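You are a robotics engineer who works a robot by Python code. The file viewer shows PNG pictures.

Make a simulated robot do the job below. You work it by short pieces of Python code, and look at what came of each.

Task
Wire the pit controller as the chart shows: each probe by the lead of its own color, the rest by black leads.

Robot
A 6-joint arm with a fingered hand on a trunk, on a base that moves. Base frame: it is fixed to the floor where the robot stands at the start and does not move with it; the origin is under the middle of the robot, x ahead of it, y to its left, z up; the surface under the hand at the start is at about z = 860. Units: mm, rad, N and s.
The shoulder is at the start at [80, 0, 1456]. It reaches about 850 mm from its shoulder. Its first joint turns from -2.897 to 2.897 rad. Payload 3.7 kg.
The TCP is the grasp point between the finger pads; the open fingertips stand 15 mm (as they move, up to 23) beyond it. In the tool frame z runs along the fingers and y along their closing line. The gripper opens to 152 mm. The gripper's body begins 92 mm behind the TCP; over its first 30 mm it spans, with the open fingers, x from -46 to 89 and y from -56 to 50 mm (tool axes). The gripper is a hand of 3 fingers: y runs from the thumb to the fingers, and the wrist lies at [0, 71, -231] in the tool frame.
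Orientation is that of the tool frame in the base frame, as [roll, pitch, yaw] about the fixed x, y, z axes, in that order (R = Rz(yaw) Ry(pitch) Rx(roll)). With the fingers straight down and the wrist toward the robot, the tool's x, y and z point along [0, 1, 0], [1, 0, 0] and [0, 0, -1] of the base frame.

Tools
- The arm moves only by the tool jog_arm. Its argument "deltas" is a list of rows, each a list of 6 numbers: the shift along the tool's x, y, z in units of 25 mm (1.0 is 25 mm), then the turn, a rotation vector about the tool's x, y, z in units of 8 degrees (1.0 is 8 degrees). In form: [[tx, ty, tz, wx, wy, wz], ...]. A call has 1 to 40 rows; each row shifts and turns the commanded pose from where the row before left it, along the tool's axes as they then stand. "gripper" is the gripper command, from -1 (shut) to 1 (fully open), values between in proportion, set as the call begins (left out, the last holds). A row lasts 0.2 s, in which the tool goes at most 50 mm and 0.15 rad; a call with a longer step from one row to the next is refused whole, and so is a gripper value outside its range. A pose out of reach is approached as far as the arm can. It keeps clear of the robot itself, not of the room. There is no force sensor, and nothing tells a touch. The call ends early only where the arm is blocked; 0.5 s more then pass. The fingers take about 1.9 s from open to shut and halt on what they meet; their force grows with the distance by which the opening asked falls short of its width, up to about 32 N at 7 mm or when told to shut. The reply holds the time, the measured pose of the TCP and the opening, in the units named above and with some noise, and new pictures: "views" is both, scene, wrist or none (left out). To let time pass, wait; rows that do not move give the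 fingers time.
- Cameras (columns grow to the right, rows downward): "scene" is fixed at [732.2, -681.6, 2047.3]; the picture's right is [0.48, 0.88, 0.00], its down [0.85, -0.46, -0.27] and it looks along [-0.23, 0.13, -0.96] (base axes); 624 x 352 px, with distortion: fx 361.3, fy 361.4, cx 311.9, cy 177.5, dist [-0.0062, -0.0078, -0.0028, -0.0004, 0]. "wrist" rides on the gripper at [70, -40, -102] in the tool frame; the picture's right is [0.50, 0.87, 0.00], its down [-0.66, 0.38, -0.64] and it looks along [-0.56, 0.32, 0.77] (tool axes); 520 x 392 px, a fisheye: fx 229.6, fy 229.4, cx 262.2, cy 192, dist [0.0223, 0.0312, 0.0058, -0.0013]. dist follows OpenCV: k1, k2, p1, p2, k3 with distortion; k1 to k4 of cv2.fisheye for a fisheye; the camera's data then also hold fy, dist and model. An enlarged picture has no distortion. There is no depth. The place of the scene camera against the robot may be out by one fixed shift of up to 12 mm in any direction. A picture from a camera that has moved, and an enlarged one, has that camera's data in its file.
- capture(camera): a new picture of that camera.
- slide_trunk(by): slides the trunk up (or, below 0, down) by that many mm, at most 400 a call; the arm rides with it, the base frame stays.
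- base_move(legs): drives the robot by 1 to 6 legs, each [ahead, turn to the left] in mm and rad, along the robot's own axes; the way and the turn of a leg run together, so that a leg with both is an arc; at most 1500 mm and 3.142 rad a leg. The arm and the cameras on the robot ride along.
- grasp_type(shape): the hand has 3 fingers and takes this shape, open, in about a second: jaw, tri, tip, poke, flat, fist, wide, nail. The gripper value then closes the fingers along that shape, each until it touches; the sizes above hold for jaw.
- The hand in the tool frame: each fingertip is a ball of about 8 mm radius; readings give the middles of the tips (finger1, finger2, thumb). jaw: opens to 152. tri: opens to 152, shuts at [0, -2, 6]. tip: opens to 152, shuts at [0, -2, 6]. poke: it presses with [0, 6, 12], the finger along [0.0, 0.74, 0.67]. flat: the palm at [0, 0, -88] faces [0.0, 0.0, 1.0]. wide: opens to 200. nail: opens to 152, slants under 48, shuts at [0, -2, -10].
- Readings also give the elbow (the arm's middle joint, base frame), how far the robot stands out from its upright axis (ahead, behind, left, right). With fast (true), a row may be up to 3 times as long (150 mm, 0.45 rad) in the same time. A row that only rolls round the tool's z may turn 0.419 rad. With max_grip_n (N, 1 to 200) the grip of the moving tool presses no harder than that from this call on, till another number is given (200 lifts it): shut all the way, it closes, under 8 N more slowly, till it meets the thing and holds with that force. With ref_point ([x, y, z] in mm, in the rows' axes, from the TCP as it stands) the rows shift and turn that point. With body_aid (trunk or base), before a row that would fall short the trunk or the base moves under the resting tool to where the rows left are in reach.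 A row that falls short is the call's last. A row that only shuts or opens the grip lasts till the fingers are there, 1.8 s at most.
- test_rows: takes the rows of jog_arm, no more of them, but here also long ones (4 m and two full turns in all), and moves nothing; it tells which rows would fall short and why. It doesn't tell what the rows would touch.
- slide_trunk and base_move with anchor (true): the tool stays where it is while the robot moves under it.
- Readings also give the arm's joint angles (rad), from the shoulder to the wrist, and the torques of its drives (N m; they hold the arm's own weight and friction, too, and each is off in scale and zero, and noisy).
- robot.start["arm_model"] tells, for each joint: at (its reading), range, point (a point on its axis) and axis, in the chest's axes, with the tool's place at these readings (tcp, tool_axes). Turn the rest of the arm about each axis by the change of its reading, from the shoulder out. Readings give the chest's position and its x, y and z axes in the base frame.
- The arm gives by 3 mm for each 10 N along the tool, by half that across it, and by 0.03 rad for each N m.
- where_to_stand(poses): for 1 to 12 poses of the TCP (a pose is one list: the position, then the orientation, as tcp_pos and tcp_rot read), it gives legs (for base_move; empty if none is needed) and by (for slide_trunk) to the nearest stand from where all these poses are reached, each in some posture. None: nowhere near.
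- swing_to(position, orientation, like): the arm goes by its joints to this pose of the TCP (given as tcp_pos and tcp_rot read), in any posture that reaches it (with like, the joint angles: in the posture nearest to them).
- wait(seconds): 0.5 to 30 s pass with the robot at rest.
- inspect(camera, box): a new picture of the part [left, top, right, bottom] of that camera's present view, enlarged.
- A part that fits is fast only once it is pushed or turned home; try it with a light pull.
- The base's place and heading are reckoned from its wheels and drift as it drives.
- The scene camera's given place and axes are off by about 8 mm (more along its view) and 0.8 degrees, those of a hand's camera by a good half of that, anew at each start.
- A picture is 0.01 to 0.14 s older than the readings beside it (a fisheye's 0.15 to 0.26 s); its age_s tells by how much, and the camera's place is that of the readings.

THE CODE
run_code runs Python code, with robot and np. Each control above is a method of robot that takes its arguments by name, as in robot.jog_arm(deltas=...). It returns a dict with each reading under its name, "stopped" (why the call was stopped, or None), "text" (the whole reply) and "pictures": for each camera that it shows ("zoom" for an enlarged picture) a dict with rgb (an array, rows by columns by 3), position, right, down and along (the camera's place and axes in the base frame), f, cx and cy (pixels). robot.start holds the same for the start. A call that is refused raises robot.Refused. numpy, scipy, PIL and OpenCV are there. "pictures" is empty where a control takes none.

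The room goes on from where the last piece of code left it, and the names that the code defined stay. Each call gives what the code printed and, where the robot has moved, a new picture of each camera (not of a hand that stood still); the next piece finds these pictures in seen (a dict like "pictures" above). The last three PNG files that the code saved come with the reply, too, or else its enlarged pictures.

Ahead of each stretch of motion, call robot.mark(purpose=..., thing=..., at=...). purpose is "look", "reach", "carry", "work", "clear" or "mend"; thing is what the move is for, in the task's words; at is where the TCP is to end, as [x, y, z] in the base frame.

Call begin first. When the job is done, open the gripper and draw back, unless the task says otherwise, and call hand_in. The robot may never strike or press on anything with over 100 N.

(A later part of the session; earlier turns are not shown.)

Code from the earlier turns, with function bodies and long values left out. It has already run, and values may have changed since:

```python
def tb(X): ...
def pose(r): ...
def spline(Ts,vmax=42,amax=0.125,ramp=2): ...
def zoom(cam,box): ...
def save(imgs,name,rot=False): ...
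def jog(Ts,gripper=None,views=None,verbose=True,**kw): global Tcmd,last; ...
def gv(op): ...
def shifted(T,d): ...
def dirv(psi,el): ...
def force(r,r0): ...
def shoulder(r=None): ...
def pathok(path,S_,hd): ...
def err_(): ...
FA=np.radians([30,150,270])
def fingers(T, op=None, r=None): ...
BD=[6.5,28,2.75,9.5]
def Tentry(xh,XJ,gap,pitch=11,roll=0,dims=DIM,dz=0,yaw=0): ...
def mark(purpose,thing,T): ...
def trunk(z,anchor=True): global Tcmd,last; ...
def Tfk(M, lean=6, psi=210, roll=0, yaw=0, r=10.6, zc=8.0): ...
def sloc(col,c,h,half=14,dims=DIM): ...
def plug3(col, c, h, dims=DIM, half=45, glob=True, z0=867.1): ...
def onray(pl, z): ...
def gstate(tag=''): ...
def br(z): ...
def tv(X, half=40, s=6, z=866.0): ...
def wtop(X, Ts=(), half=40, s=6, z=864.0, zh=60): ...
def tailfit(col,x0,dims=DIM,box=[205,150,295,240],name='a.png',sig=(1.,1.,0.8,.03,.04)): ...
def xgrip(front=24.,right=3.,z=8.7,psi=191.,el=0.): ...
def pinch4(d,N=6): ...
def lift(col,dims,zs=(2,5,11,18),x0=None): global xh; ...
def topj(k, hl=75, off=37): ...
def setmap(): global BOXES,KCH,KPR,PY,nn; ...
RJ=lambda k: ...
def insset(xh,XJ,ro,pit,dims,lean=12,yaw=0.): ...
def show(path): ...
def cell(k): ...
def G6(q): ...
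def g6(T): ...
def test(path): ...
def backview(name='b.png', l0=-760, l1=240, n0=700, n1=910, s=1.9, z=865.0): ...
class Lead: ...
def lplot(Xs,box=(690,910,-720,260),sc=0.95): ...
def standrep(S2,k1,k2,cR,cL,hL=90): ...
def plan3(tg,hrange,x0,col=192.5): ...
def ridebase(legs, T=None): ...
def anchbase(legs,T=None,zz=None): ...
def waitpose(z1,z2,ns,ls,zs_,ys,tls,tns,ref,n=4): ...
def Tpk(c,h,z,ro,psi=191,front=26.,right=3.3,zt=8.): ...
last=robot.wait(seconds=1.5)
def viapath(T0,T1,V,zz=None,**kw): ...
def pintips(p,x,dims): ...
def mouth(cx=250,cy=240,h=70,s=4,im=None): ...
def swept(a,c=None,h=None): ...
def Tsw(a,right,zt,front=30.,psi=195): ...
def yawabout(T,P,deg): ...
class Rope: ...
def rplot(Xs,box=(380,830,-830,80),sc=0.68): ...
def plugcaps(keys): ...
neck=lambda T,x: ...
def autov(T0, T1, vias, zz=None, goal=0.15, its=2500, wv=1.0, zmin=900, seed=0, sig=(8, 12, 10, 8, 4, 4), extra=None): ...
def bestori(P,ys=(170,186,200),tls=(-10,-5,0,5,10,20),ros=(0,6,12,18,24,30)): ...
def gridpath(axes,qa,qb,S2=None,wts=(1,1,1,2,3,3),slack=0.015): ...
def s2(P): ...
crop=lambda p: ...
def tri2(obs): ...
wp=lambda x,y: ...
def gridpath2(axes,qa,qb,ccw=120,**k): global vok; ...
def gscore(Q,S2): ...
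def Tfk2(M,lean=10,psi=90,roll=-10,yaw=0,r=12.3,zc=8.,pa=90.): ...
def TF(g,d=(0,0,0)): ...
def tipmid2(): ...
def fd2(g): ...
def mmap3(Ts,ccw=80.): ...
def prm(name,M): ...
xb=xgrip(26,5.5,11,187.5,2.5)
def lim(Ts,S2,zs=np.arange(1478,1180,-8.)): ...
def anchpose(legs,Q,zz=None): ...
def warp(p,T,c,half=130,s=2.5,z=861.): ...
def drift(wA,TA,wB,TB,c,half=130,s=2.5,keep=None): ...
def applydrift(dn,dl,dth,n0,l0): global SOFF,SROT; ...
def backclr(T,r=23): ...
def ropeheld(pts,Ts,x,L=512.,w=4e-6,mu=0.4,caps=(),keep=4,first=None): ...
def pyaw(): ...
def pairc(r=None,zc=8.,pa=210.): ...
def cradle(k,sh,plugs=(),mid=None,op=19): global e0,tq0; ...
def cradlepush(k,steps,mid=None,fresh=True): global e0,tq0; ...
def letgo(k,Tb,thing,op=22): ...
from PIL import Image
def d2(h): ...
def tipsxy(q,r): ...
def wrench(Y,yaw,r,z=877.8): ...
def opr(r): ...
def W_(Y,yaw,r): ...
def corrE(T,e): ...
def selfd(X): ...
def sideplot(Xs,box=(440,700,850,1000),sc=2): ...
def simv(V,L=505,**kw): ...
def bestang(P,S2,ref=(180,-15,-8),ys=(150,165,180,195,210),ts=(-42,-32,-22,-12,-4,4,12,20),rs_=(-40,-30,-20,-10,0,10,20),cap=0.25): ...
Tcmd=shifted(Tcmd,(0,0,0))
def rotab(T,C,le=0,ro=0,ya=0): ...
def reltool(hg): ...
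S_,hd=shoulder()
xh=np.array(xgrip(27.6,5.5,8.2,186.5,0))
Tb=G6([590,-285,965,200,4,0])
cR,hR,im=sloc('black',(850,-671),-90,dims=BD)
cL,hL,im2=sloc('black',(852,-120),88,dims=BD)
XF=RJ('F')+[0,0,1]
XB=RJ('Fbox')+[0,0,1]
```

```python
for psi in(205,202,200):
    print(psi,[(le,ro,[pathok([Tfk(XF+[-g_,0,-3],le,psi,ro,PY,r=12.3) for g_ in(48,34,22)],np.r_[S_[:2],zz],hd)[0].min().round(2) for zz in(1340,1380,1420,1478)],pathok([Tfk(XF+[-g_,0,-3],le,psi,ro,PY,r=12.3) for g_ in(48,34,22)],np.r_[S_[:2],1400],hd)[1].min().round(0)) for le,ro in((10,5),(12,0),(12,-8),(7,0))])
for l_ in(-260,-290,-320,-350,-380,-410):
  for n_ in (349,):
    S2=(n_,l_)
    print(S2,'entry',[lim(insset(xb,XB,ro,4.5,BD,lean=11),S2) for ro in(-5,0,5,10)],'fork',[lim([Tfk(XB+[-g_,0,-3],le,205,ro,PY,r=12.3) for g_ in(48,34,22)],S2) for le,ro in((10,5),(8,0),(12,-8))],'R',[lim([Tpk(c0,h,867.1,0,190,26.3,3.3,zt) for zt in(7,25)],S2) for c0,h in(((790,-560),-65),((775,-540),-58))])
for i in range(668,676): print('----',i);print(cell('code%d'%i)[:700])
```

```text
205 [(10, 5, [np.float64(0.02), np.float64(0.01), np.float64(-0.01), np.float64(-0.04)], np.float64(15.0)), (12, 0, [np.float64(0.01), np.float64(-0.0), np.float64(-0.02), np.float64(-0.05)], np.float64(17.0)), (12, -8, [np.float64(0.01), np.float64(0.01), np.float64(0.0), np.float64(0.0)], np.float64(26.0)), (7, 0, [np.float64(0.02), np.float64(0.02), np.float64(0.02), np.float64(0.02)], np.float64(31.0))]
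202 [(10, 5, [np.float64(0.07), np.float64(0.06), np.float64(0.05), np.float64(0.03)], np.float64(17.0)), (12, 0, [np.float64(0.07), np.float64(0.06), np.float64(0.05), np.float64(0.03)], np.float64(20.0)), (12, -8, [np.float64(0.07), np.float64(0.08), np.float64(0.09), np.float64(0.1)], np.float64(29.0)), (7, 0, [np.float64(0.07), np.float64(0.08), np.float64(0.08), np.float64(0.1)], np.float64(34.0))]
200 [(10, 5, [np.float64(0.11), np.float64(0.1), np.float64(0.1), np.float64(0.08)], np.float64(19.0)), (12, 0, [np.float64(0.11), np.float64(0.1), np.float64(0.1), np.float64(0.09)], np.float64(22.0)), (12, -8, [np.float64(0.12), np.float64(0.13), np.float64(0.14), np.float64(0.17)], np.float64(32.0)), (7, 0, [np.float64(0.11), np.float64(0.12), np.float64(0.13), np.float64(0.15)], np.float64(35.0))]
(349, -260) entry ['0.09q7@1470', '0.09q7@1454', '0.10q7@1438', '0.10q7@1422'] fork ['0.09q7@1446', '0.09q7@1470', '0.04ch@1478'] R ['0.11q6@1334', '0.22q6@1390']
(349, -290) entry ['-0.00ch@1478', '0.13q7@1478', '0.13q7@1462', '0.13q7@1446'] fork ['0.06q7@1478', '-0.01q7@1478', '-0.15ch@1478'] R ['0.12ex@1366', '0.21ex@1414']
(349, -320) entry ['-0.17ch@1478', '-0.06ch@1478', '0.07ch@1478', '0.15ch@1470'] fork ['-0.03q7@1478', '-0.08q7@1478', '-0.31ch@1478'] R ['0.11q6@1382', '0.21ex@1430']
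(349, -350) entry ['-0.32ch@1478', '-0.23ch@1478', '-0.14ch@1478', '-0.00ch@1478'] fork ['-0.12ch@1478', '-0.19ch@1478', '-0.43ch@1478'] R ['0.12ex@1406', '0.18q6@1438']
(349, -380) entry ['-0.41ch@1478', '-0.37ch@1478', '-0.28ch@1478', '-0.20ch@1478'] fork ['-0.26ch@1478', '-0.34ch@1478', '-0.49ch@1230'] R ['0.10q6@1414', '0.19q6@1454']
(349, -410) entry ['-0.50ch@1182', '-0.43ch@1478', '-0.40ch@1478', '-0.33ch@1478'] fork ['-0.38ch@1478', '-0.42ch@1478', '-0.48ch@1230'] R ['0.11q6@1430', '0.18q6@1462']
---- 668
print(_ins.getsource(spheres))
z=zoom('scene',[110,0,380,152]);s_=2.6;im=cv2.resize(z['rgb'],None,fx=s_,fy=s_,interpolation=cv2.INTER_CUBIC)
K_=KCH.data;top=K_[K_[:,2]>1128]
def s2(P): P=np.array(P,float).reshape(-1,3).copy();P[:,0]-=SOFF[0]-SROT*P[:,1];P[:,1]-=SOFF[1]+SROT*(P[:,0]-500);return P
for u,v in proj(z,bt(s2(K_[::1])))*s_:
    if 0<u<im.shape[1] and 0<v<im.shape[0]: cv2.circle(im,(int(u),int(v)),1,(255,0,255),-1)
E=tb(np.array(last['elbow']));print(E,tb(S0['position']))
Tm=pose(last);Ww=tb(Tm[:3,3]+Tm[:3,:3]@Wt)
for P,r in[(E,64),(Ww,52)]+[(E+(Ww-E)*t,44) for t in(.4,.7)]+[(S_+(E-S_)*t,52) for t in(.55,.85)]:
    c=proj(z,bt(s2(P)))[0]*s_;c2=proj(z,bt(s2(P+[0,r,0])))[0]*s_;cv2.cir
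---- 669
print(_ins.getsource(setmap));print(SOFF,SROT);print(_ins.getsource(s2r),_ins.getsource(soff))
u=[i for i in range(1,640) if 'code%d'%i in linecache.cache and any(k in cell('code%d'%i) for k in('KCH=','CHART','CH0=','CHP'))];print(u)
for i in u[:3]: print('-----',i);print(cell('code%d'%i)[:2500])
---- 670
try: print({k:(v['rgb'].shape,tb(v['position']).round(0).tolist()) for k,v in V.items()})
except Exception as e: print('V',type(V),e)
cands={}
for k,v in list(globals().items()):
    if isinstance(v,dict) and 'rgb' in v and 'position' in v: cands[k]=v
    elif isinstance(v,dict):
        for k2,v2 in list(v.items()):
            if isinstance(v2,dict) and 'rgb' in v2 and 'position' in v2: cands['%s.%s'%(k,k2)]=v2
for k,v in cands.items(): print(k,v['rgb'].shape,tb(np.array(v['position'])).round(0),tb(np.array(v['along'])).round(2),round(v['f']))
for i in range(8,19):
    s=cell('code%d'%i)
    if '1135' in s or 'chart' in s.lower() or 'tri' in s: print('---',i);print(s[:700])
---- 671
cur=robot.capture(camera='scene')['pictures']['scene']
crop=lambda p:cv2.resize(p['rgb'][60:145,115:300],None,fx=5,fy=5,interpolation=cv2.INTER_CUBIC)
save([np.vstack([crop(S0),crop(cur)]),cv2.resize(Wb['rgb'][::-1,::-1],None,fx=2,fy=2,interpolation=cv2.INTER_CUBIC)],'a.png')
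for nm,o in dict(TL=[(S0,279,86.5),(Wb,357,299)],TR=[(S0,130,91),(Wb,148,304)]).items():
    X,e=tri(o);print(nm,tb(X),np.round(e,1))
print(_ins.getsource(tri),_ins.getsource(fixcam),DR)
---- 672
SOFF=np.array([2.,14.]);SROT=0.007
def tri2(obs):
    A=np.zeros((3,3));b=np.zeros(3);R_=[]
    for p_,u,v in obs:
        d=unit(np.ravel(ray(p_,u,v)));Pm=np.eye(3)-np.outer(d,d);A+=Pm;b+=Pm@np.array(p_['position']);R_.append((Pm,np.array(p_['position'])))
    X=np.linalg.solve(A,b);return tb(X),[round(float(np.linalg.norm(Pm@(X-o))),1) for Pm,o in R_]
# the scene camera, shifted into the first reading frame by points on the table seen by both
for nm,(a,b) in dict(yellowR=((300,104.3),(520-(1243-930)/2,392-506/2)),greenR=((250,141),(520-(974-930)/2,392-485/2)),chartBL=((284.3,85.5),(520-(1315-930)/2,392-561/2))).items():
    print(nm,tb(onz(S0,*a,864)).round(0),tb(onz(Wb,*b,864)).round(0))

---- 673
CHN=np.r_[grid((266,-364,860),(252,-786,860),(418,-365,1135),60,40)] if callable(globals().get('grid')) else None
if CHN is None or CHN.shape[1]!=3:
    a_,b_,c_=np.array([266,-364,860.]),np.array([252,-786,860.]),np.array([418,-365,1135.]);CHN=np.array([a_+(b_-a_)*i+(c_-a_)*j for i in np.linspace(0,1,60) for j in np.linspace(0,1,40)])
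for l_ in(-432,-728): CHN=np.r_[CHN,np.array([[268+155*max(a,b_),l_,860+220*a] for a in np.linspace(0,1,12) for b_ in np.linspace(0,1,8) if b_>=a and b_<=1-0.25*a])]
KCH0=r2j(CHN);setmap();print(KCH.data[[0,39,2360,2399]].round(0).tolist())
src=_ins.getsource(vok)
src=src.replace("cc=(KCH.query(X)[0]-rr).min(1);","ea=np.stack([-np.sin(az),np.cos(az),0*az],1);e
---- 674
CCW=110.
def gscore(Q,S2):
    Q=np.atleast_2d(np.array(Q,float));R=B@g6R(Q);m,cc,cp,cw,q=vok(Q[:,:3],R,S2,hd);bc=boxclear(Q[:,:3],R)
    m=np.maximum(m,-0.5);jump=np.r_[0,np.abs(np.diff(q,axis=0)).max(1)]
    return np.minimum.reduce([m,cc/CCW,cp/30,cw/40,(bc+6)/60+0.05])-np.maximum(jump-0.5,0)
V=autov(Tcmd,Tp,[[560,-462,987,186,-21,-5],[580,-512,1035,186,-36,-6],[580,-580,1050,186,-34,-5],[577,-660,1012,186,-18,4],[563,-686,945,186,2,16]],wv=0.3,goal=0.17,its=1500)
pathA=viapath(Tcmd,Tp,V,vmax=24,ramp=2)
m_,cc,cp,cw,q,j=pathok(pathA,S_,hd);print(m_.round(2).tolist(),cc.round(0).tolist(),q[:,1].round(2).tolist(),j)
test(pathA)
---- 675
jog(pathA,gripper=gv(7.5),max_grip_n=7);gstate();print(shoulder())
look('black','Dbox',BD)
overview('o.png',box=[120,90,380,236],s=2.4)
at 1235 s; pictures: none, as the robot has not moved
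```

```python
for zz in(1440,1478): print(zz,[(ro,pathok(insset(xb,XF,ro,4.5,BD,lean=12),np.r_[S_[:2],zz],hd)[0].min().round(2),pathok(insset(xb,XF,ro,4.5,BD,lean=12),np.r_[S_[:2],zz],hd)[1].min().round(0)) for ro in(-5,0,5)])
Th_=G6([828,-128,915,252,5,0]);S2=np.r_[S_[:2],1478];print(pathok([Th_],S2,hd)[:4],(fingers(Th_,r=(25,25,25))[0][:,0]+fingers(Th_,r=(25,25,25))[1]).max())
T1=shifted(Tcmd,(0,0,1478-S_[2]));pB=viapath(T1,Th_,[[700,-215,1030,222,4,0],[790,-150,965,243,5,0]],zz=1478,vmax=40,amax=0.14,ramp=2)
mark('reach','black lead for FAN, left plug',G6([838,-130,876,252,0,0]))
trunk(1478,False);S_,hd=shoulder();assert show(pB);test(pB);jog(pB,gripper=gv(33));gstate()
pl=plug3('black',cL,hL,BD,glob=True);print(onray(pl,867.1))
save([pl['im'],wtop((860,-160),half=80,s=3,zh=110,z=860.6)],'a.png')
r=robot.capture(camera='wrist');Image.fromarray(br(r['pictures']['wrist'])).resize((1040,784),Image.LANCZOS).save('w.png')
```

```text
1440 [(-5, np.float64(0.41), np.float64(41.0)), (0, np.float64(0.43), np.float64(33.0)), (5, np.float64(0.4), np.float64(23.0))]
1478 [(-5, np.float64(0.41), np.float64(40.0)), (0, np.float64(0.45), np.float64(32.0)), (5, np.float64(0.4), np.float64(22.0))]
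(array([0.3]), array([201.7]), array([89.6]), array([35.])) 889.1666016174815
112222222223333333444444444444444444444443333333333333333333 min 0.19
box [113, 107, 97, 86, 74, 65, 67, 74, 78, 84, 89] margin 0.21 chart 110 probes 90 wall 35
trunk [ 338.6 -115.4 1476.7] stopped None tool moved [ 0.1 -1.6 98.6]
rows 11 margin 0.21 at 0 chart 110 probes 89 wall 35 jump 0.17 q end [0.0, 0.32, 0.0, 1.3, -0.28, -0.87, -2.7]
every row is in reach | fingertips at the last pose, as now bent (base frame): [[692.0, -449.0, 909.0], [713.0, -425.0, 910.0], [723.0, -456.0, 912.0]]
stopped None | tcp(t) [ 825.3 -126.2  916.9] err(t) [-2.7  1.8  1.9] roterr deg [ 0.1 -0.  -0.1] open 33.4 t 1239.2
 open 33.4 tips [[21.0, 12.0, 6.3], [-20.2, 11.9, 5.6], [-0.3, -24.7, 6.2]] d23 41.7 z 916.9 err 1.9
black (851.9,-113.2,862.0) h 89.6 | in tool: front 27.0 right 21.7 z 57.1 psi 162.2 (20, 0.1)
[ 851.4 -116.2]
at 1239 s; pictures: scene, wrist, a.png, w.png
```

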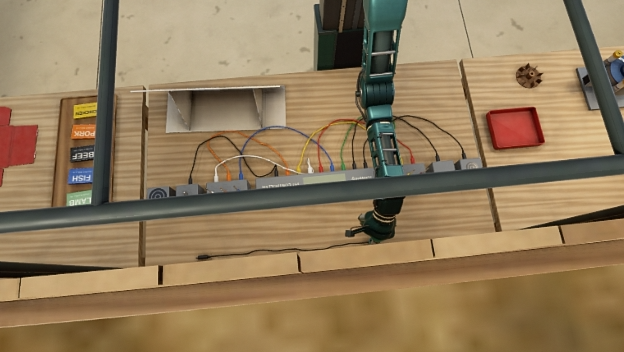

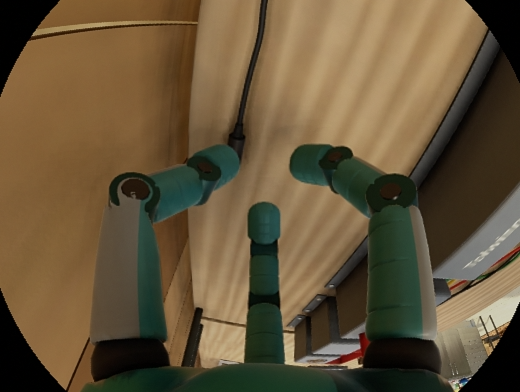

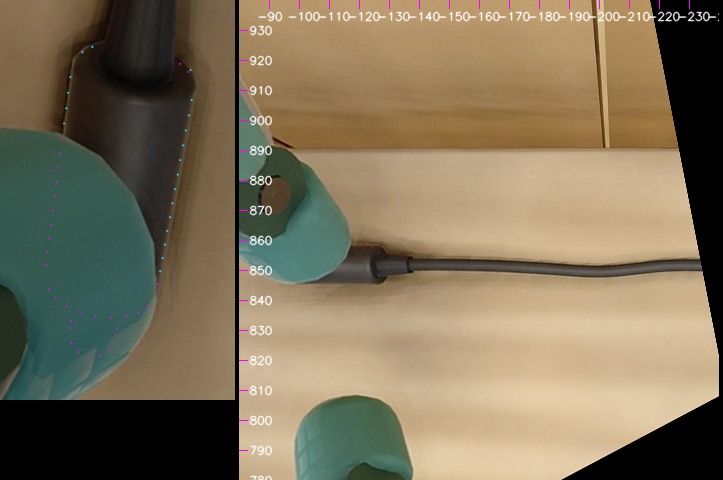

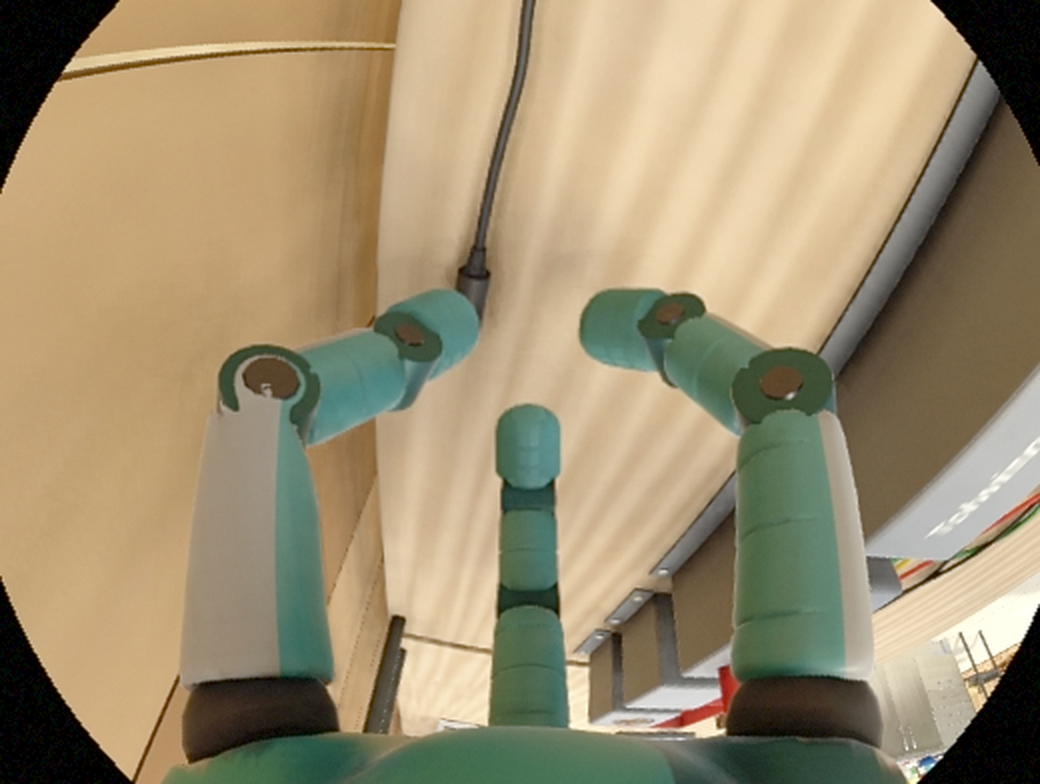

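```python
c=onray(pl,867.1);e=np.array([-2.0,2.0,2.3]);tq0=last['joint torques'];e0=err_()
def lowtip(T,r): return min(tb(T[:3,:3]@np.array([r*np.cos(a),r*np.sin(a),6.3])+T[:3,3])[2] for a in FA)-8
def tipsw(T,r): return np.array([tb(T[:3,:3]@np.array([r*np.cos(a),r*np.sin(a),6.3])+T[:3,3]) for a in FA])
def place(q,r,zlow,thumb=None):
    T=G6(q);T=shifted(T,(0,0,zlow-lowtip(T,r)))
    if thumb is not None: T=shifted(T,np.r_[np.array(thumb)-tipsw(T,r)[2,:2],0])
    return T
K0=place([840,-129,878,252,6,0],24.3,861.8,thumb=(c[0]+12.8,c[1]-22));print(g6(K0),tipsw(K0,24.3),(fingers(K0,r=(24.3,)*3)[0][:,0]+fingers(K0,r=(24.3,)*3)[1]).max())
path=spline([Tcmd.copy(),shifted(K0,-e+[0,0,15]),shifted(K0,-e)],vmax=12,ramp=1);assert show(path)
jog(path);print(force(last,tq0),tipsw(pose(last),24.3))
save([wtop((845,-125),half=45,s=5,zh=65)],'a.png')
```

```text
[ 840.6 -130.7  878.   252.     6.    -0. ] [[ 823.3 -147.   869.8]
 [ 836.2 -106.9  871.2]
 [ 864.2 -138.2  874.1]] 900.502481536442
rows 5 margin 0.31 at 0 chart 202 probes 70 wall 22 jump 0.07 q end [0.02, 0.38, 0.0, 1.04, -0.34, -0.67, -2.62]
stopped None | tcp(t) [ 841.1 -132.2  877.2] err(t) [-1.5  0.5  1.5] roterr deg [ 0.1  0.3 -0.1] open 33.7 t 1240.6
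[ 0.2 -0.1 -0.7] [[ 823.7 -148.4  869.1]
 [ 836.7 -108.4  870.5]
 [ 864.7 -139.8  873.2]]
at 1241 s; pictures: scene, wrist, a.png
```

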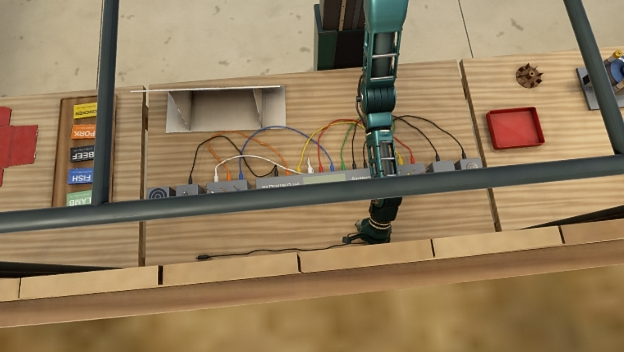

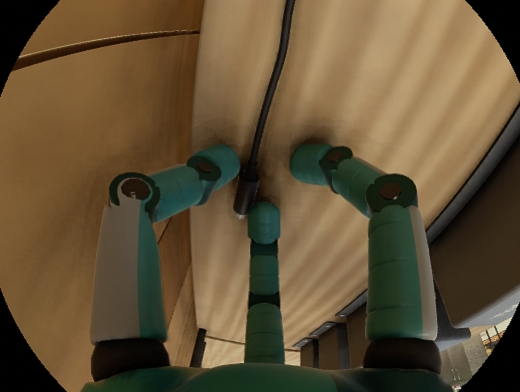

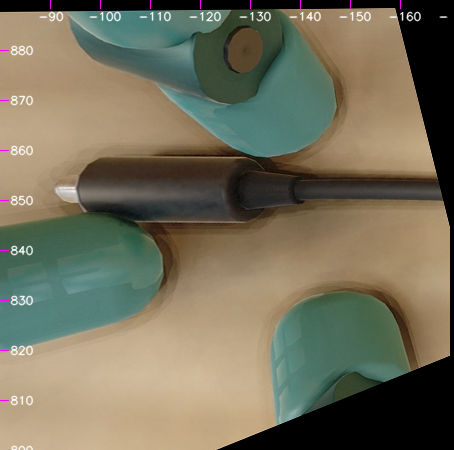

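```python
e=err_();mark('work','black lead for FAN, left plug (turn it on the table)',G6([830,-125,876,252,0,0]))
Ks=[place([838,-130.5,878,252,4,0],24,861.6),place([834.5,-129,878,252,2,0],24,861.6)]
path=[shifted(T,-e) for T in Ks];assert show(path);jog(path,gripper=gv(30),max_grip_n=4,verbose=False)
Ks=[place([832,-127,878,252,0.5,0],20,861.5),place([830,-125.5,878,252,0,0],20,861.3)]
path=[shifted(T,-e) for T in Ks];assert show(path);jog(path,gripper=gv(22),max_grip_n=4);gstate();print(force(last,tq0))
xg=tailfit('black',xgrip(26,4.5,9,180,0),BD,name='b.png',sig=(3,2,2,.12,.03))
save([wtop((840,-125),half=45,s=5,zh=65)],'a.png')
```

```text
rows 2 margin 0.36 at 1 chart 208 probes 72 wall 21 jump 0.03 q end [0.01, 0.41, 0.0, 1.0, -0.32, -0.74, -2.64]
rows 2 margin 0.35 at 0 chart 212 probes 74 wall 20 jump 0.01 q end [0.0, 0.43, 0.0, 0.99, -0.31, -0.77, -2.65]
stopped None | tcp(t) [ 829.6 -126.5  874.4] err(t) [-1.9 -0.5  0.3] roterr deg [ 0.  -0.2 -0.2] open 24.2 t 1242.2
 open 24.2 tips [[13.7, 7.6, 3.6], [-14.0, 8.1, 3.8], [0.3, -17.3, 4.9]] d23 29.2 z 874.4 err 0.3
[-1.2  0.4  1.2]
front 32.2 right 7.3 z 8.0 psi 174.4 el 0.8 (27, 0.14) tip [-42.2  -3.2   8.1]
at 1242 s; pictures: scene, wrist, b.png, a.png
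```

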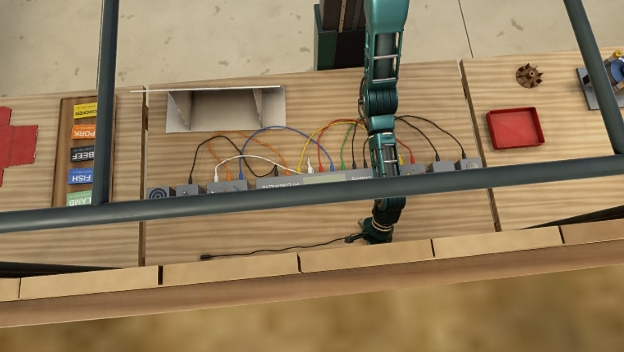

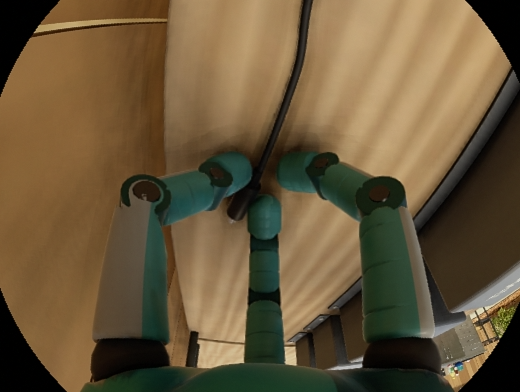

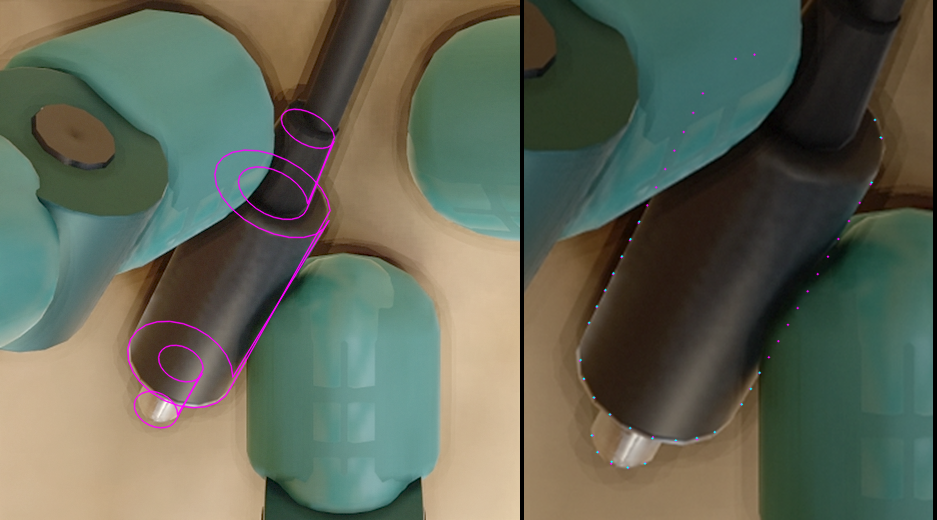

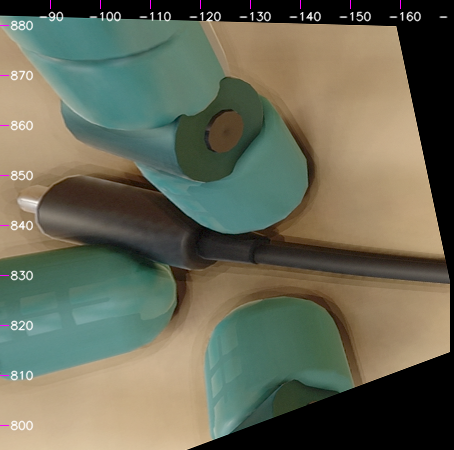

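```python
a_=dirv(np.radians(77.6),0);rt=dirv(np.radians(-12.4),0);T0=Tcmd.copy()
path=[shifted(T0,rt*0.8+[0,0,1.2]),shifted(T0,rt*1.2+a_*3+[0,0,1.4]),shifted(T0,rt*1.0+a_*7+[0,0,1.4]),shifted(T0,rt*0.6+a_*10+[0,0,1.2])];assert show(path)
jog(path,gripper=gv(28),max_grip_n=4,verbose=False);gstate()
xg=tailfit('black',xgrip(23.5,6.5,9,174,0),BD,name='b.png',sig=(3,2,2,.08,.03))
```

```text
rows 4 margin 0.35 at 0 chart 212 probes 72 wall 19 jump 0.01 q end [-0.02, 0.44, 0.0, 0.97, -0.33, -0.77, -2.61]
 open 27.2 tips [[19.0, 11.3, 5.7], [-18.4, 10.6, 6.0], [-0.6, -22.0, 6.5]] d23 37.1 z 877.4 err 2.1
front 23.7 right 7.9 z 9.8 psi 170.7 el 0.8 (34, 0.19) tip [-34.1  -2.4  10. ]
at 1243 s; pictures: scene, wrist, b.png
```

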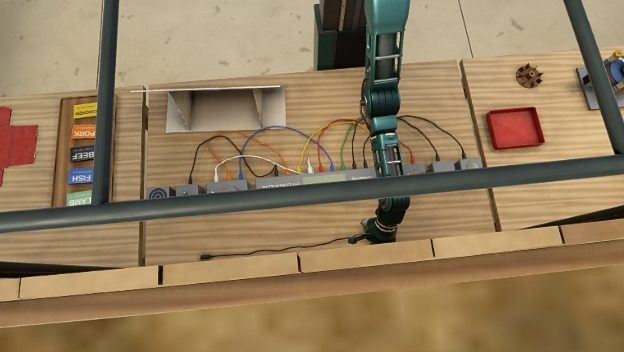

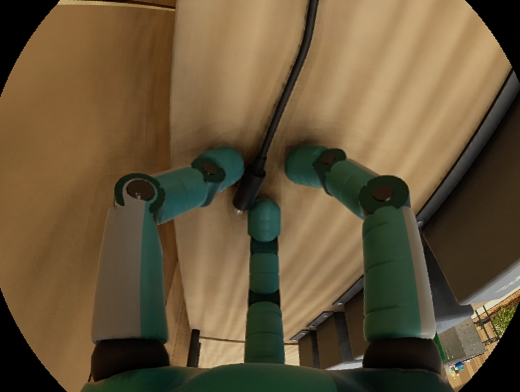

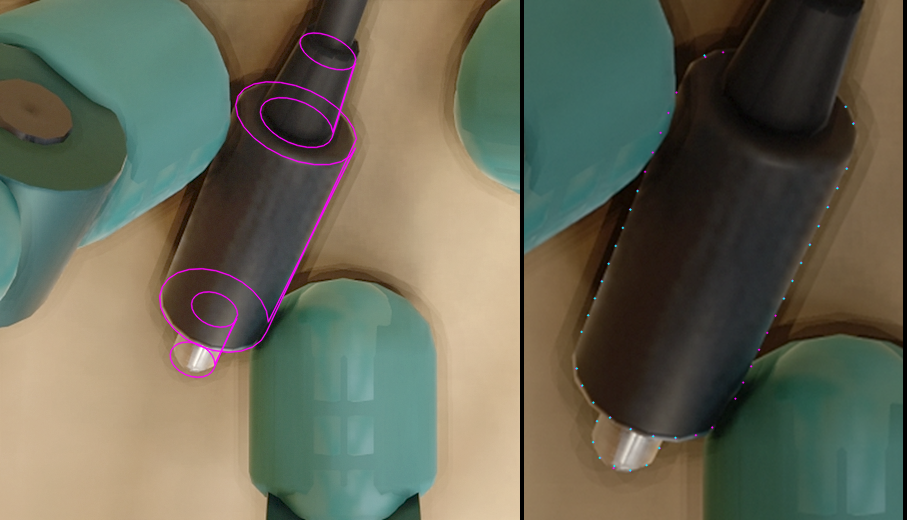

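```python
P0=tb(pose(last)[:3,3]);T1=yawabout(shifted(Tcmd,a_*1.5+[0,0,-1.6]),P0,5);T2=shifted(T1,rt*-1.0+[0,0,-0.6]);assert show([T1,T2])
jog([T1],verbose=False);jog([T2,shifted(T2,rt*-1.0),shifted(T2,rt*-1.0)],gripper=gv(15),max_grip_n=4);gstate();print(force(last,tq0))
xg=tailfit('black',xgrip(24,4.5,8.5,185,0),BD,name='b.png',sig=(2.5,2,2,.08,.03))
```

```text
rows 2 margin 0.25 at 0 chart 215 probes 71 wall 19 jump 0.00 q end [-0.01, 0.43, 0.0, 0.98, -0.25, -0.74, -2.75]
stopped None | tcp(t) [ 832.1 -114.1  875.5] err(t) [-0.4  0.2  2.4] roterr deg [ 0.1 -0.2 -0.4] open 20.0 t 1244.6
 open 20.0 tips [[12.4, 7.2, 5.7], [-13.2, 7.3, 5.4], [-0.1, -16.9, 5.3]] d23 27.5 z 875.5 err 2.4
[-1.4  0.3 -2.1]
front 19.9 right 5.5 z 8.6 psi 182.3 el 1.6 (26, 0.16) tip [-29.2  -6.7   8.8]
at 1245 s; pictures: scene, wrist, b.png
```

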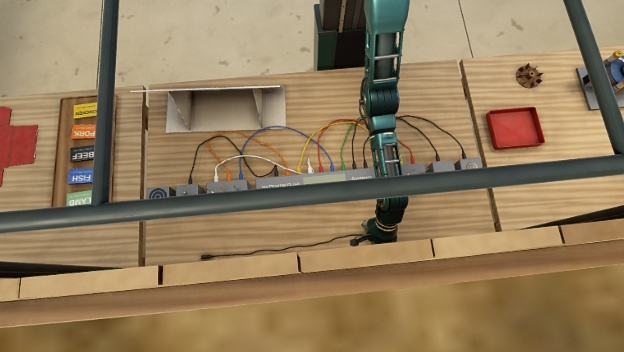

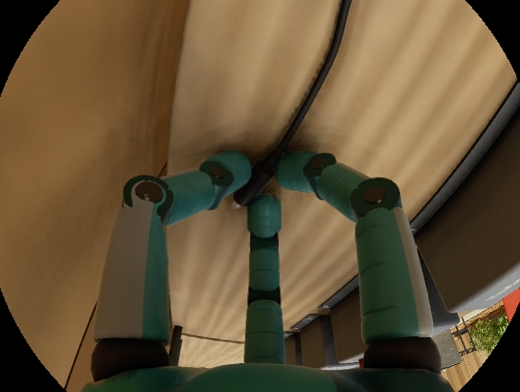

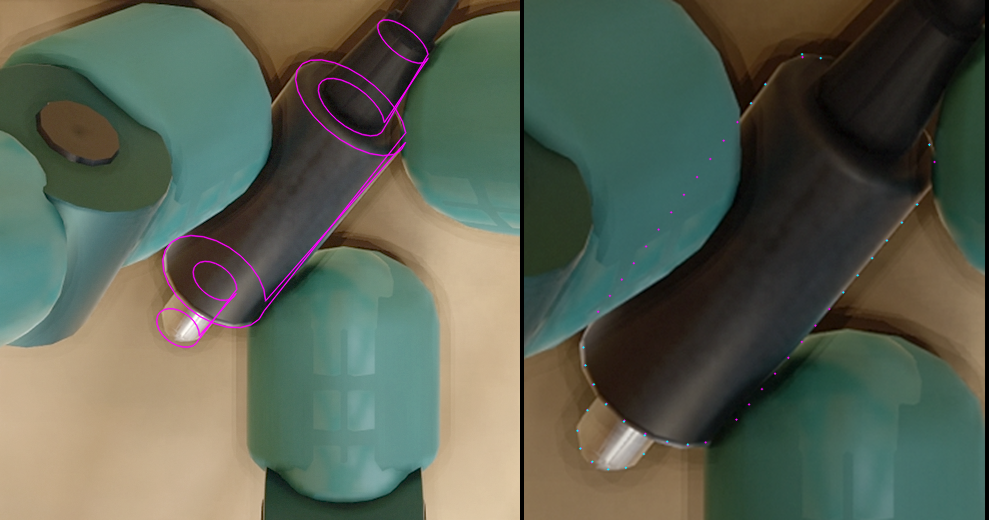

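```python
a_=dirv(np.radians(75),0);T0=Tcmd.copy()
path=[shifted(T0,[0,0,0.8]),shifted(T0,-a_*2.5+[0.3,0,1.0]),shifted(T0,-a_*4.8+[0.5,0,0.6]),shifted(T0,-a_*4.8+[0.5,0,-0.4])];assert show(path)
jog(path,gripper=gv(23),max_grip_n=4,verbose=False);gstate()
xg=tailfit('black',xgrip(24.5,5.5,8.5,181,0),BD,name='b.png',sig=(2.5,2,2,.08,.03))
```

```text
rows 4 margin 0.24 at 2 chart 212 probes 71 wall 21 jump 0.01 q end [-0.0, 0.42, 0.0, 0.99, -0.24, -0.75, -2.76]
 open 21.7 tips [[13.4, 8.6, 5.1], [-13.4, 7.8, 4.6], [0.3, -18.0, 4.7]] d23 29.2 z 876.0 err 3.3
front 21.8 right 5.5 z 7.9 psi 186.6 el 1.1 (29, 0.13) tip [-30.5  -9.    8.1]
at 1246 s; pictures: scene, wrist, b.png
```

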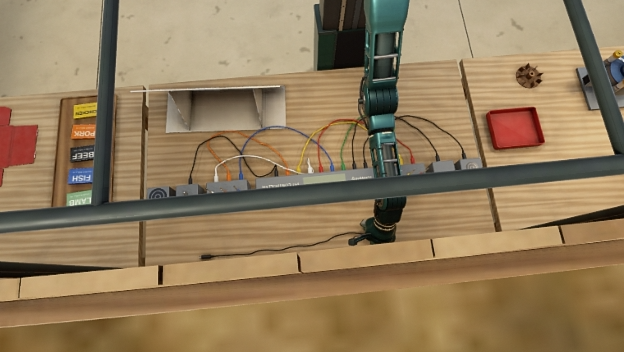

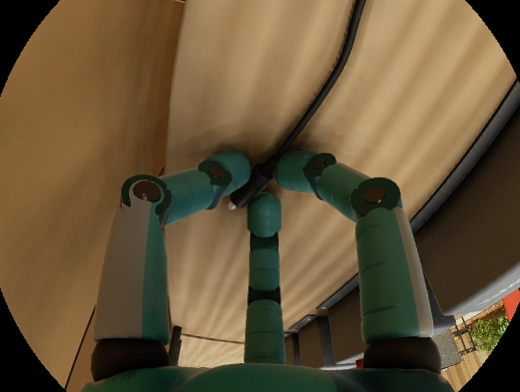

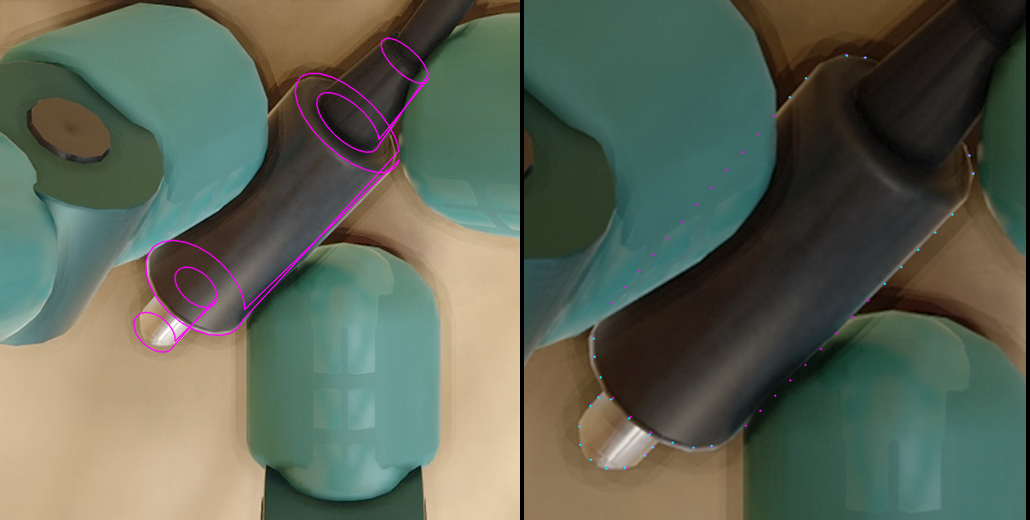

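```python
a_=dirv(np.radians(70.5),0);rt=dirv(np.radians(-19.5),0);T0=Tcmd.copy()
path=[shifted(T0,[0,0,2.2]+rt*0.6),shifted(T0,-a_*1.5+rt*1.0+[0,0,2.4]),shifted(T0,-a_*4.2+rt*1.2+[0,0,2.2]),shifted(T0,-a_*4.2+rt*1.2+[0,0,0.2])];assert show(path)
jog(path,gripper=gv(27),max_grip_n=4,verbose=False);gstate()
xg=tailfit('black',xgrip(25.5,4.5,8.5,186,0),BD,name='b.png',sig=(2.5,2,2,.08,.03))
```

```text
rows 4 margin 0.22 at 2 chart 210 probes 74 wall 21 jump 0.01 q end [0.01, 0.42, 0.0, 0.99, -0.23, -0.74, -2.78]
 open 26.7 tips [[17.0, 9.9, 5.7], [-16.8, 10.2, 6.1], [-0.1, -21.1, 6.1]] d23 35.5 z 874.3 err 1.4
front 27.6 right 4.4 z 8.7 psi 183.3 el 1.6 (37, 0.15) tip [-36.8  -6.5   8.9]
at 1247 s; pictures: scene, wrist, b.png
```

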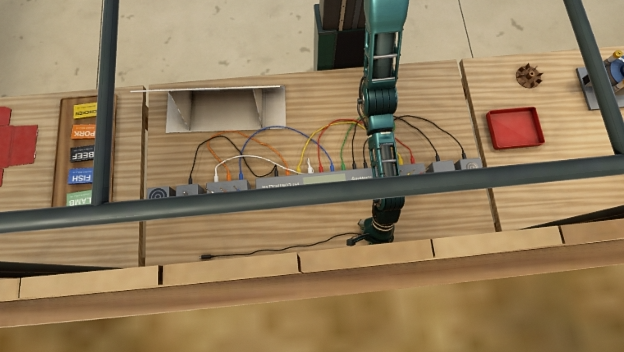

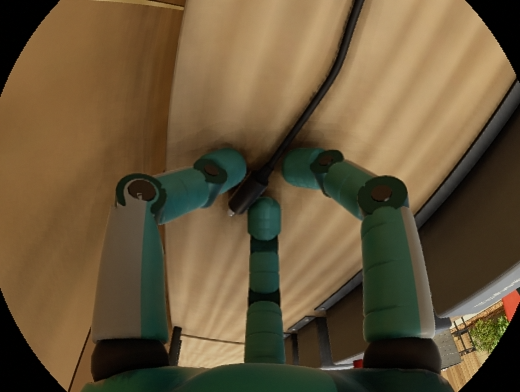

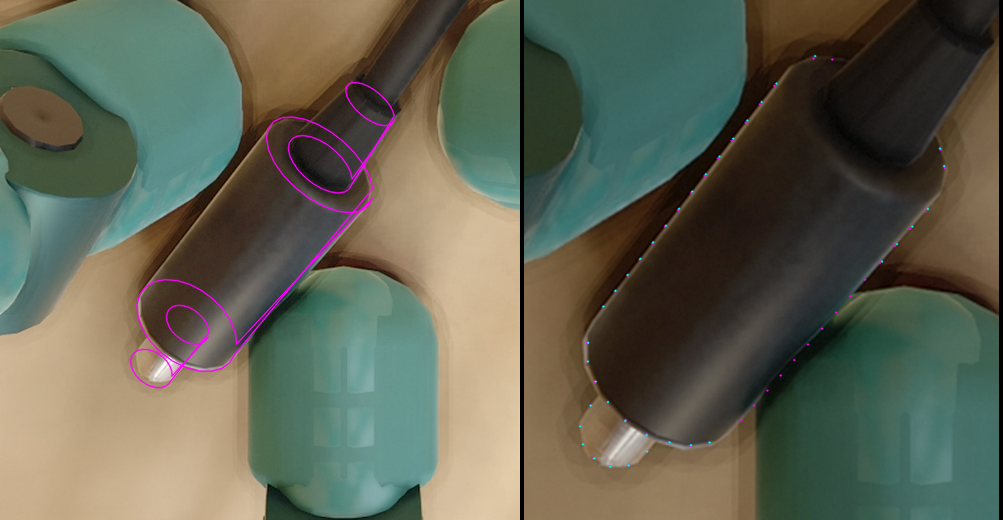

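```python
a_=dirv(np.radians(73.5),0);P0=tb(pose(last)[:3,3]);T1=yawabout(shifted(Tcmd,a_*2.0+[0,0,-1.5]),P0,2.5);assert show([T1])
jog([T1,T1.copy()],gripper=gv(22),max_grip_n=4,verbose=False);gstate();print(force(last,tq0))
xg=tailfit('black',xgrip(26,4.5,8,186,0),BD,name='c.png',sig=(2,2,2,.06,.03));fr_=xg[:3]@dirv(xg[3],0)
if 24.6<fr_<26.9 and xg[2]<8.8:
    pinch4([0,0,0.2]);XJ=XF.copy();mark('carry','black lead for FAN, left plug',Tentry(xb,XJ,0,4,0,BD));lift('black',BD,zs=(2,5,10,15),x0=xgrip(26,5,10,188,2))
    xh=np.array(tailfit('black',xh,BD,name=None,sig=(1.2,1,1.2,.03,.03)))
```

```text
rows 1 margin 0.16 at 0 chart 211 probes 74 wall 19 jump 0.00 q end [0.01, 0.43, 0.0, 0.97, -0.19, -0.72, -2.84]
 open 22.5 tips [[12.7, 7.6, 3.9], [-12.6, 6.8, 4.6], [0.1, -16.5, 4.0]] d23 26.5 z 874.2 err 2.8
[-1.3  0.3 -3.3]
front 26.1 right 5.0 z 7.2 psi 187.4 el 0.5 (22, 0.48) tip [-34.6  -9.5   7.3]
shut open 20.3 tips [[9.7, 5.7, 3.4], [-10.9, 6.6, 4.1], [0.1, -16.5, 4.0]] d23 25.6 z 874.5 err 2.9
[-1.9 -0.  -3.3]
rows 4 margin 0.14 at 3 chart 209 probes 75 wall 19 jump 0.03 q end [0.01, 0.41, 0.0, 1.07, -0.18, -0.79, -2.86]
up open 16.5 tips [[7.1, 4.8, 3.4], [-9.0, 4.8, 3.9], [-0.2, -15.4, 5.1]] d23 22.1 z 887.6 err 1.0
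front 26.3 right 5.7 z 10.6 psi 186.8 el 1.4 (20, 0.45) tip [-34.9  -9.9  10.8]
front 26.3 right 5.6 z 10.6 psi 186.9 el 1.3 (19, 0.38) tip [-34.9  -9.9  10.8]
at 1250 s; pictures: scene, wrist, c.png, b.png, a.png
```

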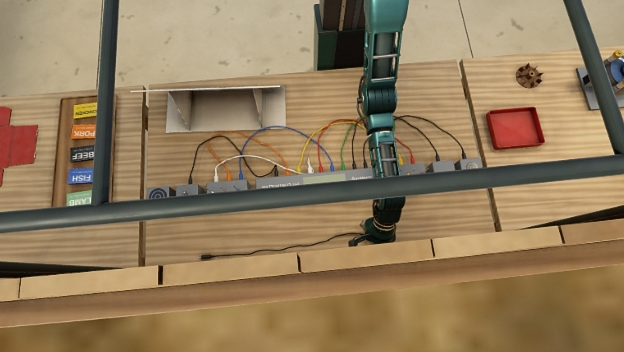

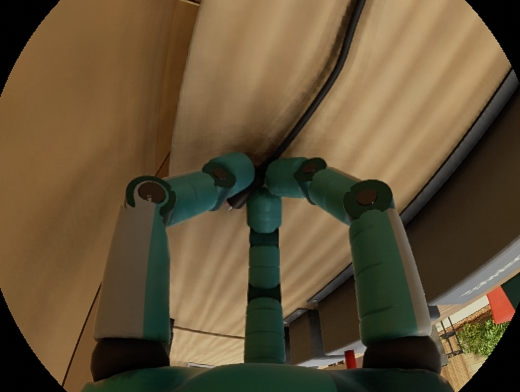

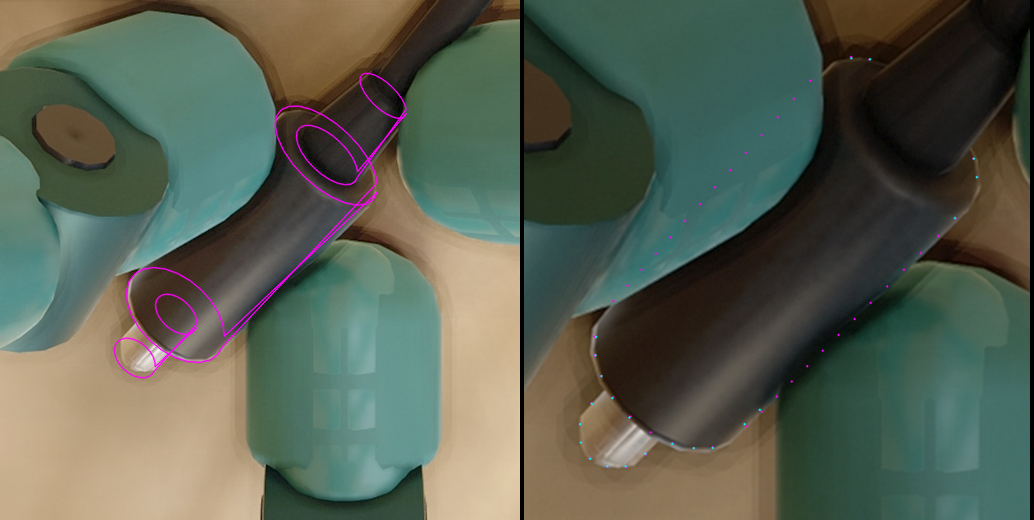

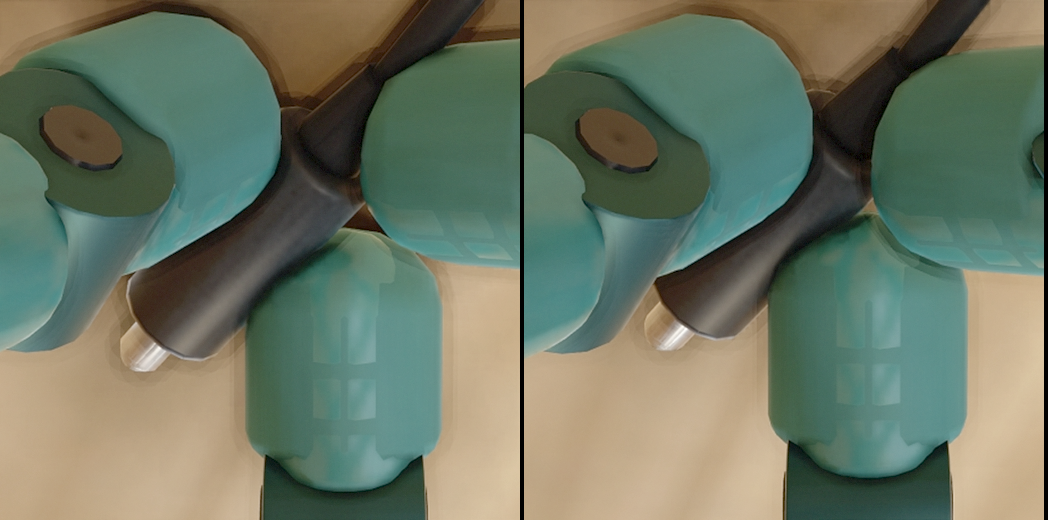

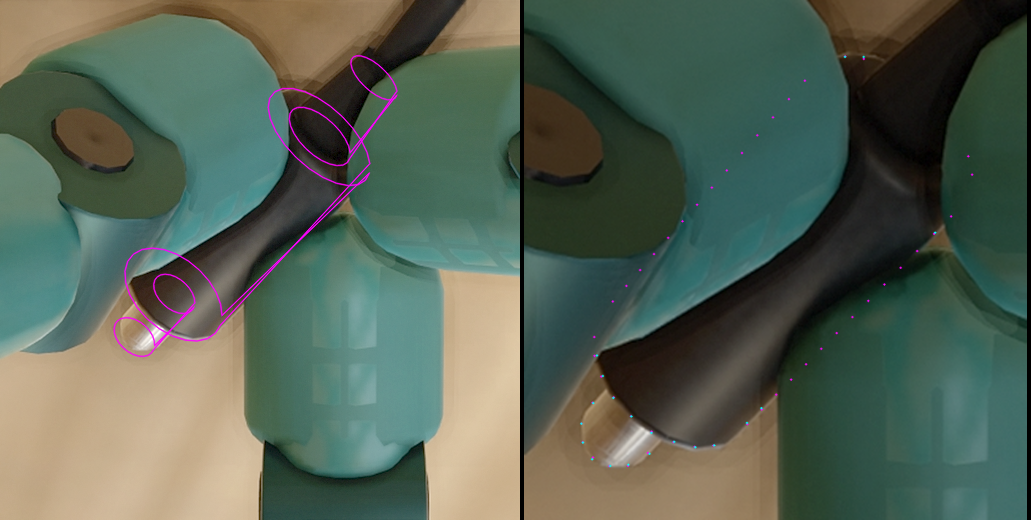

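```python
print(bestang([545,-165,975],S_,ref=(195,-5,0),ys=(185,195,205),ts=(-15,-10,-5,0,5),rs_=(-10,-5,0,5,10),cap=0.2))
Tt=G6([548,-170,978,198,-8,0])
V=autov(Tcmd,Tt,[[812,-124,950,250,2,0],[730,-150,998,230,2,0],[625,-170,1002,208,-3,0]],goal=0.2,wv=1.5,its=1500)
pA=viapath(Tcmd,Tt,V,vmax=24,ramp=2);assert show(pA);test(pA);print(pintips(pA,xh,BD).round(0)[:,2].tolist())
jog(pA,gripper=gv(7.5),max_grip_n=7);gstate()
x2=tailfit('black',xh,BD,name=None,sig=(1.2,1,1.2,.02,.02))
save([br(zoom('scene',[180,120,400,275])),tv((800,-590),90,2)],'a.png')
```

```text
m 0.20 c151 [205, -10, 0]
[[812.0, -124.0, 950.0, 248.0, 2.0, 0.0], [730.0, -150.0, 998.0, 232.0, 2.0, 0.0], [625.0, -170.0, 1002.0, 217.0, 1.0, 0.0]]
111122222333333334444444444445544444433333332222222222222111 min 0.14
box [98, 94, 90, 87, 82, 74, 62, 53, 48, 47, 47, 51, 51, 45, 36, 35, 37] margin 0.16 chart 146 probes 80 wall 22
rows 17 margin 0.16 at 16 chart 146 probes 80 wall 22 jump 0.14 q end [-0.03, -0.2, -0.0, 2.19, -0.69, -1.85, -2.12]
every row is in reach | fingertips at the last pose, as now bent (base frame): [[427.0, -365.0, 977.0], [443.0, -367.0, 974.0], [432.0, -387.0, 973.0]]
[884.0, 900.0, 923.0, 944.0, 960.0, 973.0, 983.0, 988.0, 990.0, 991.0, 992.0, 992.0, 991.0, 985.0, 975.0, 967.0, 962.0]
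stopped None | tcp(t) [ 546.5 -169.1  978.2] err(t) [-1.5  0.9  0.2] roterr deg [-0.   0.1 -0.2] open 16.2 t 1254.2
 open 16.2 tips [[7.1, 4.8, 3.4], [-9.0, 4.8, 3.9], [-0.2, -15.4, 5.1]] d23 22.1 z 978.2 err 0.2
front 25.5 right 6.0 z 9.7 psi 186.8 el 1.5 (18, 0.37) tip [-34.  -10.1  10. ]
at 1254 s; pictures: scene, wrist, a.png
```

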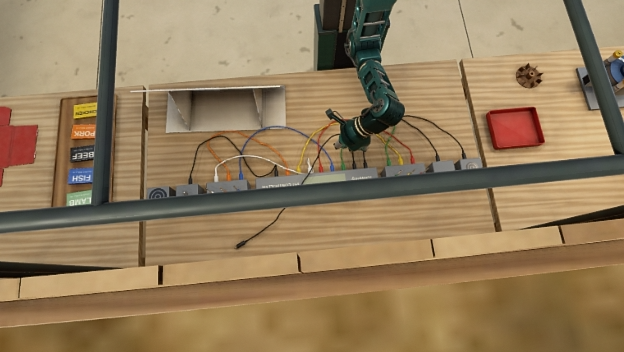

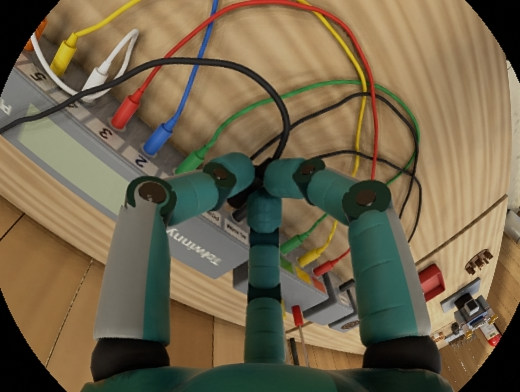

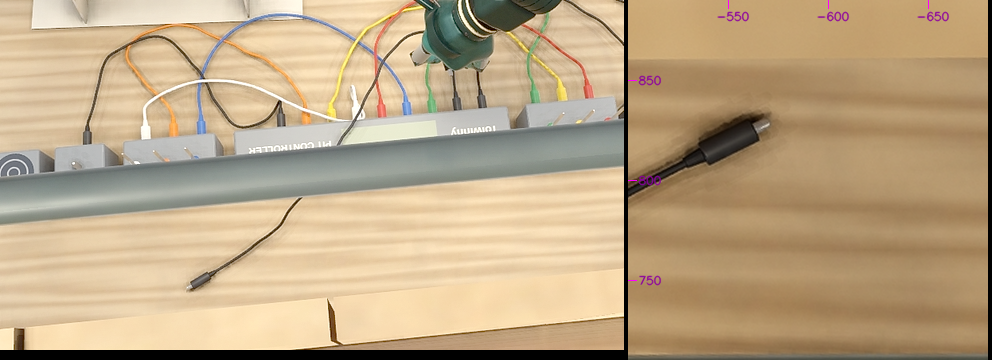

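```python
print(bestang([555,-78,972],S_,ref=(200,-5,5),ys=(195,205,215),ts=(-15,-10,-5,0,5),rs_=(-5,0,5,10,15),cap=0.2))
Tt=G6([555,-76,972,207,-4,11]);pA=viapath(Tcmd,Tt,[[550,-125,975,204,-7,6]],vmax=20,ramp=2);assert show(pA);test(pA)
jog(pA,gripper=gv(7.5),max_grip_n=7);gstate()
x2=tailfit('black',xh,BD,name=None,sig=(1.2,1,1.2,.02,.02))
save([br(zoom('scene',[200,120,420,275])),tv((790,-500),90,2)],'a.png')
```

```text
m 0.19 c195 [215, -5, 5]
111111111111111111111111111111111111111111111111111111111111 min 0.16
box [37, 36, 35, 34, 32, 32, 34] margin 0.16 chart 150 probes 75 wall 289
rows 7 margin 0.16 at 0 chart 150 probes 75 wall 289 jump 0.05 q end [-0.25, -0.23, -0.0, 2.23, -0.5, -1.83, -1.93]
every row is in reach | fingertips at the last pose, as now bent (base frame): [[470.0, -282.0, 971.0], [487.0, -281.0, 971.0], [479.0, -302.0, 965.0]]
stopped None | tcp(t) [551.9 -73.5 973.3] err(t) [-3.1  2.5  1.3] roterr deg [ 0.3 -0.   0.1] open 15.3 t 1256.1
 open 15.3 tips [[8.7, 3.9, 2.5], [-9.0, 4.8, 3.9], [0.1, -15.9, 6.1]] d23 22.7 z 973.3 err 1.3
front 26.1 right 5.9 z 11.1 psi 186.8 el 1.9 (19, 0.35) tip [-34.7 -10.1  11.4]
at 1256 s; pictures: scene, wrist, a.png
```

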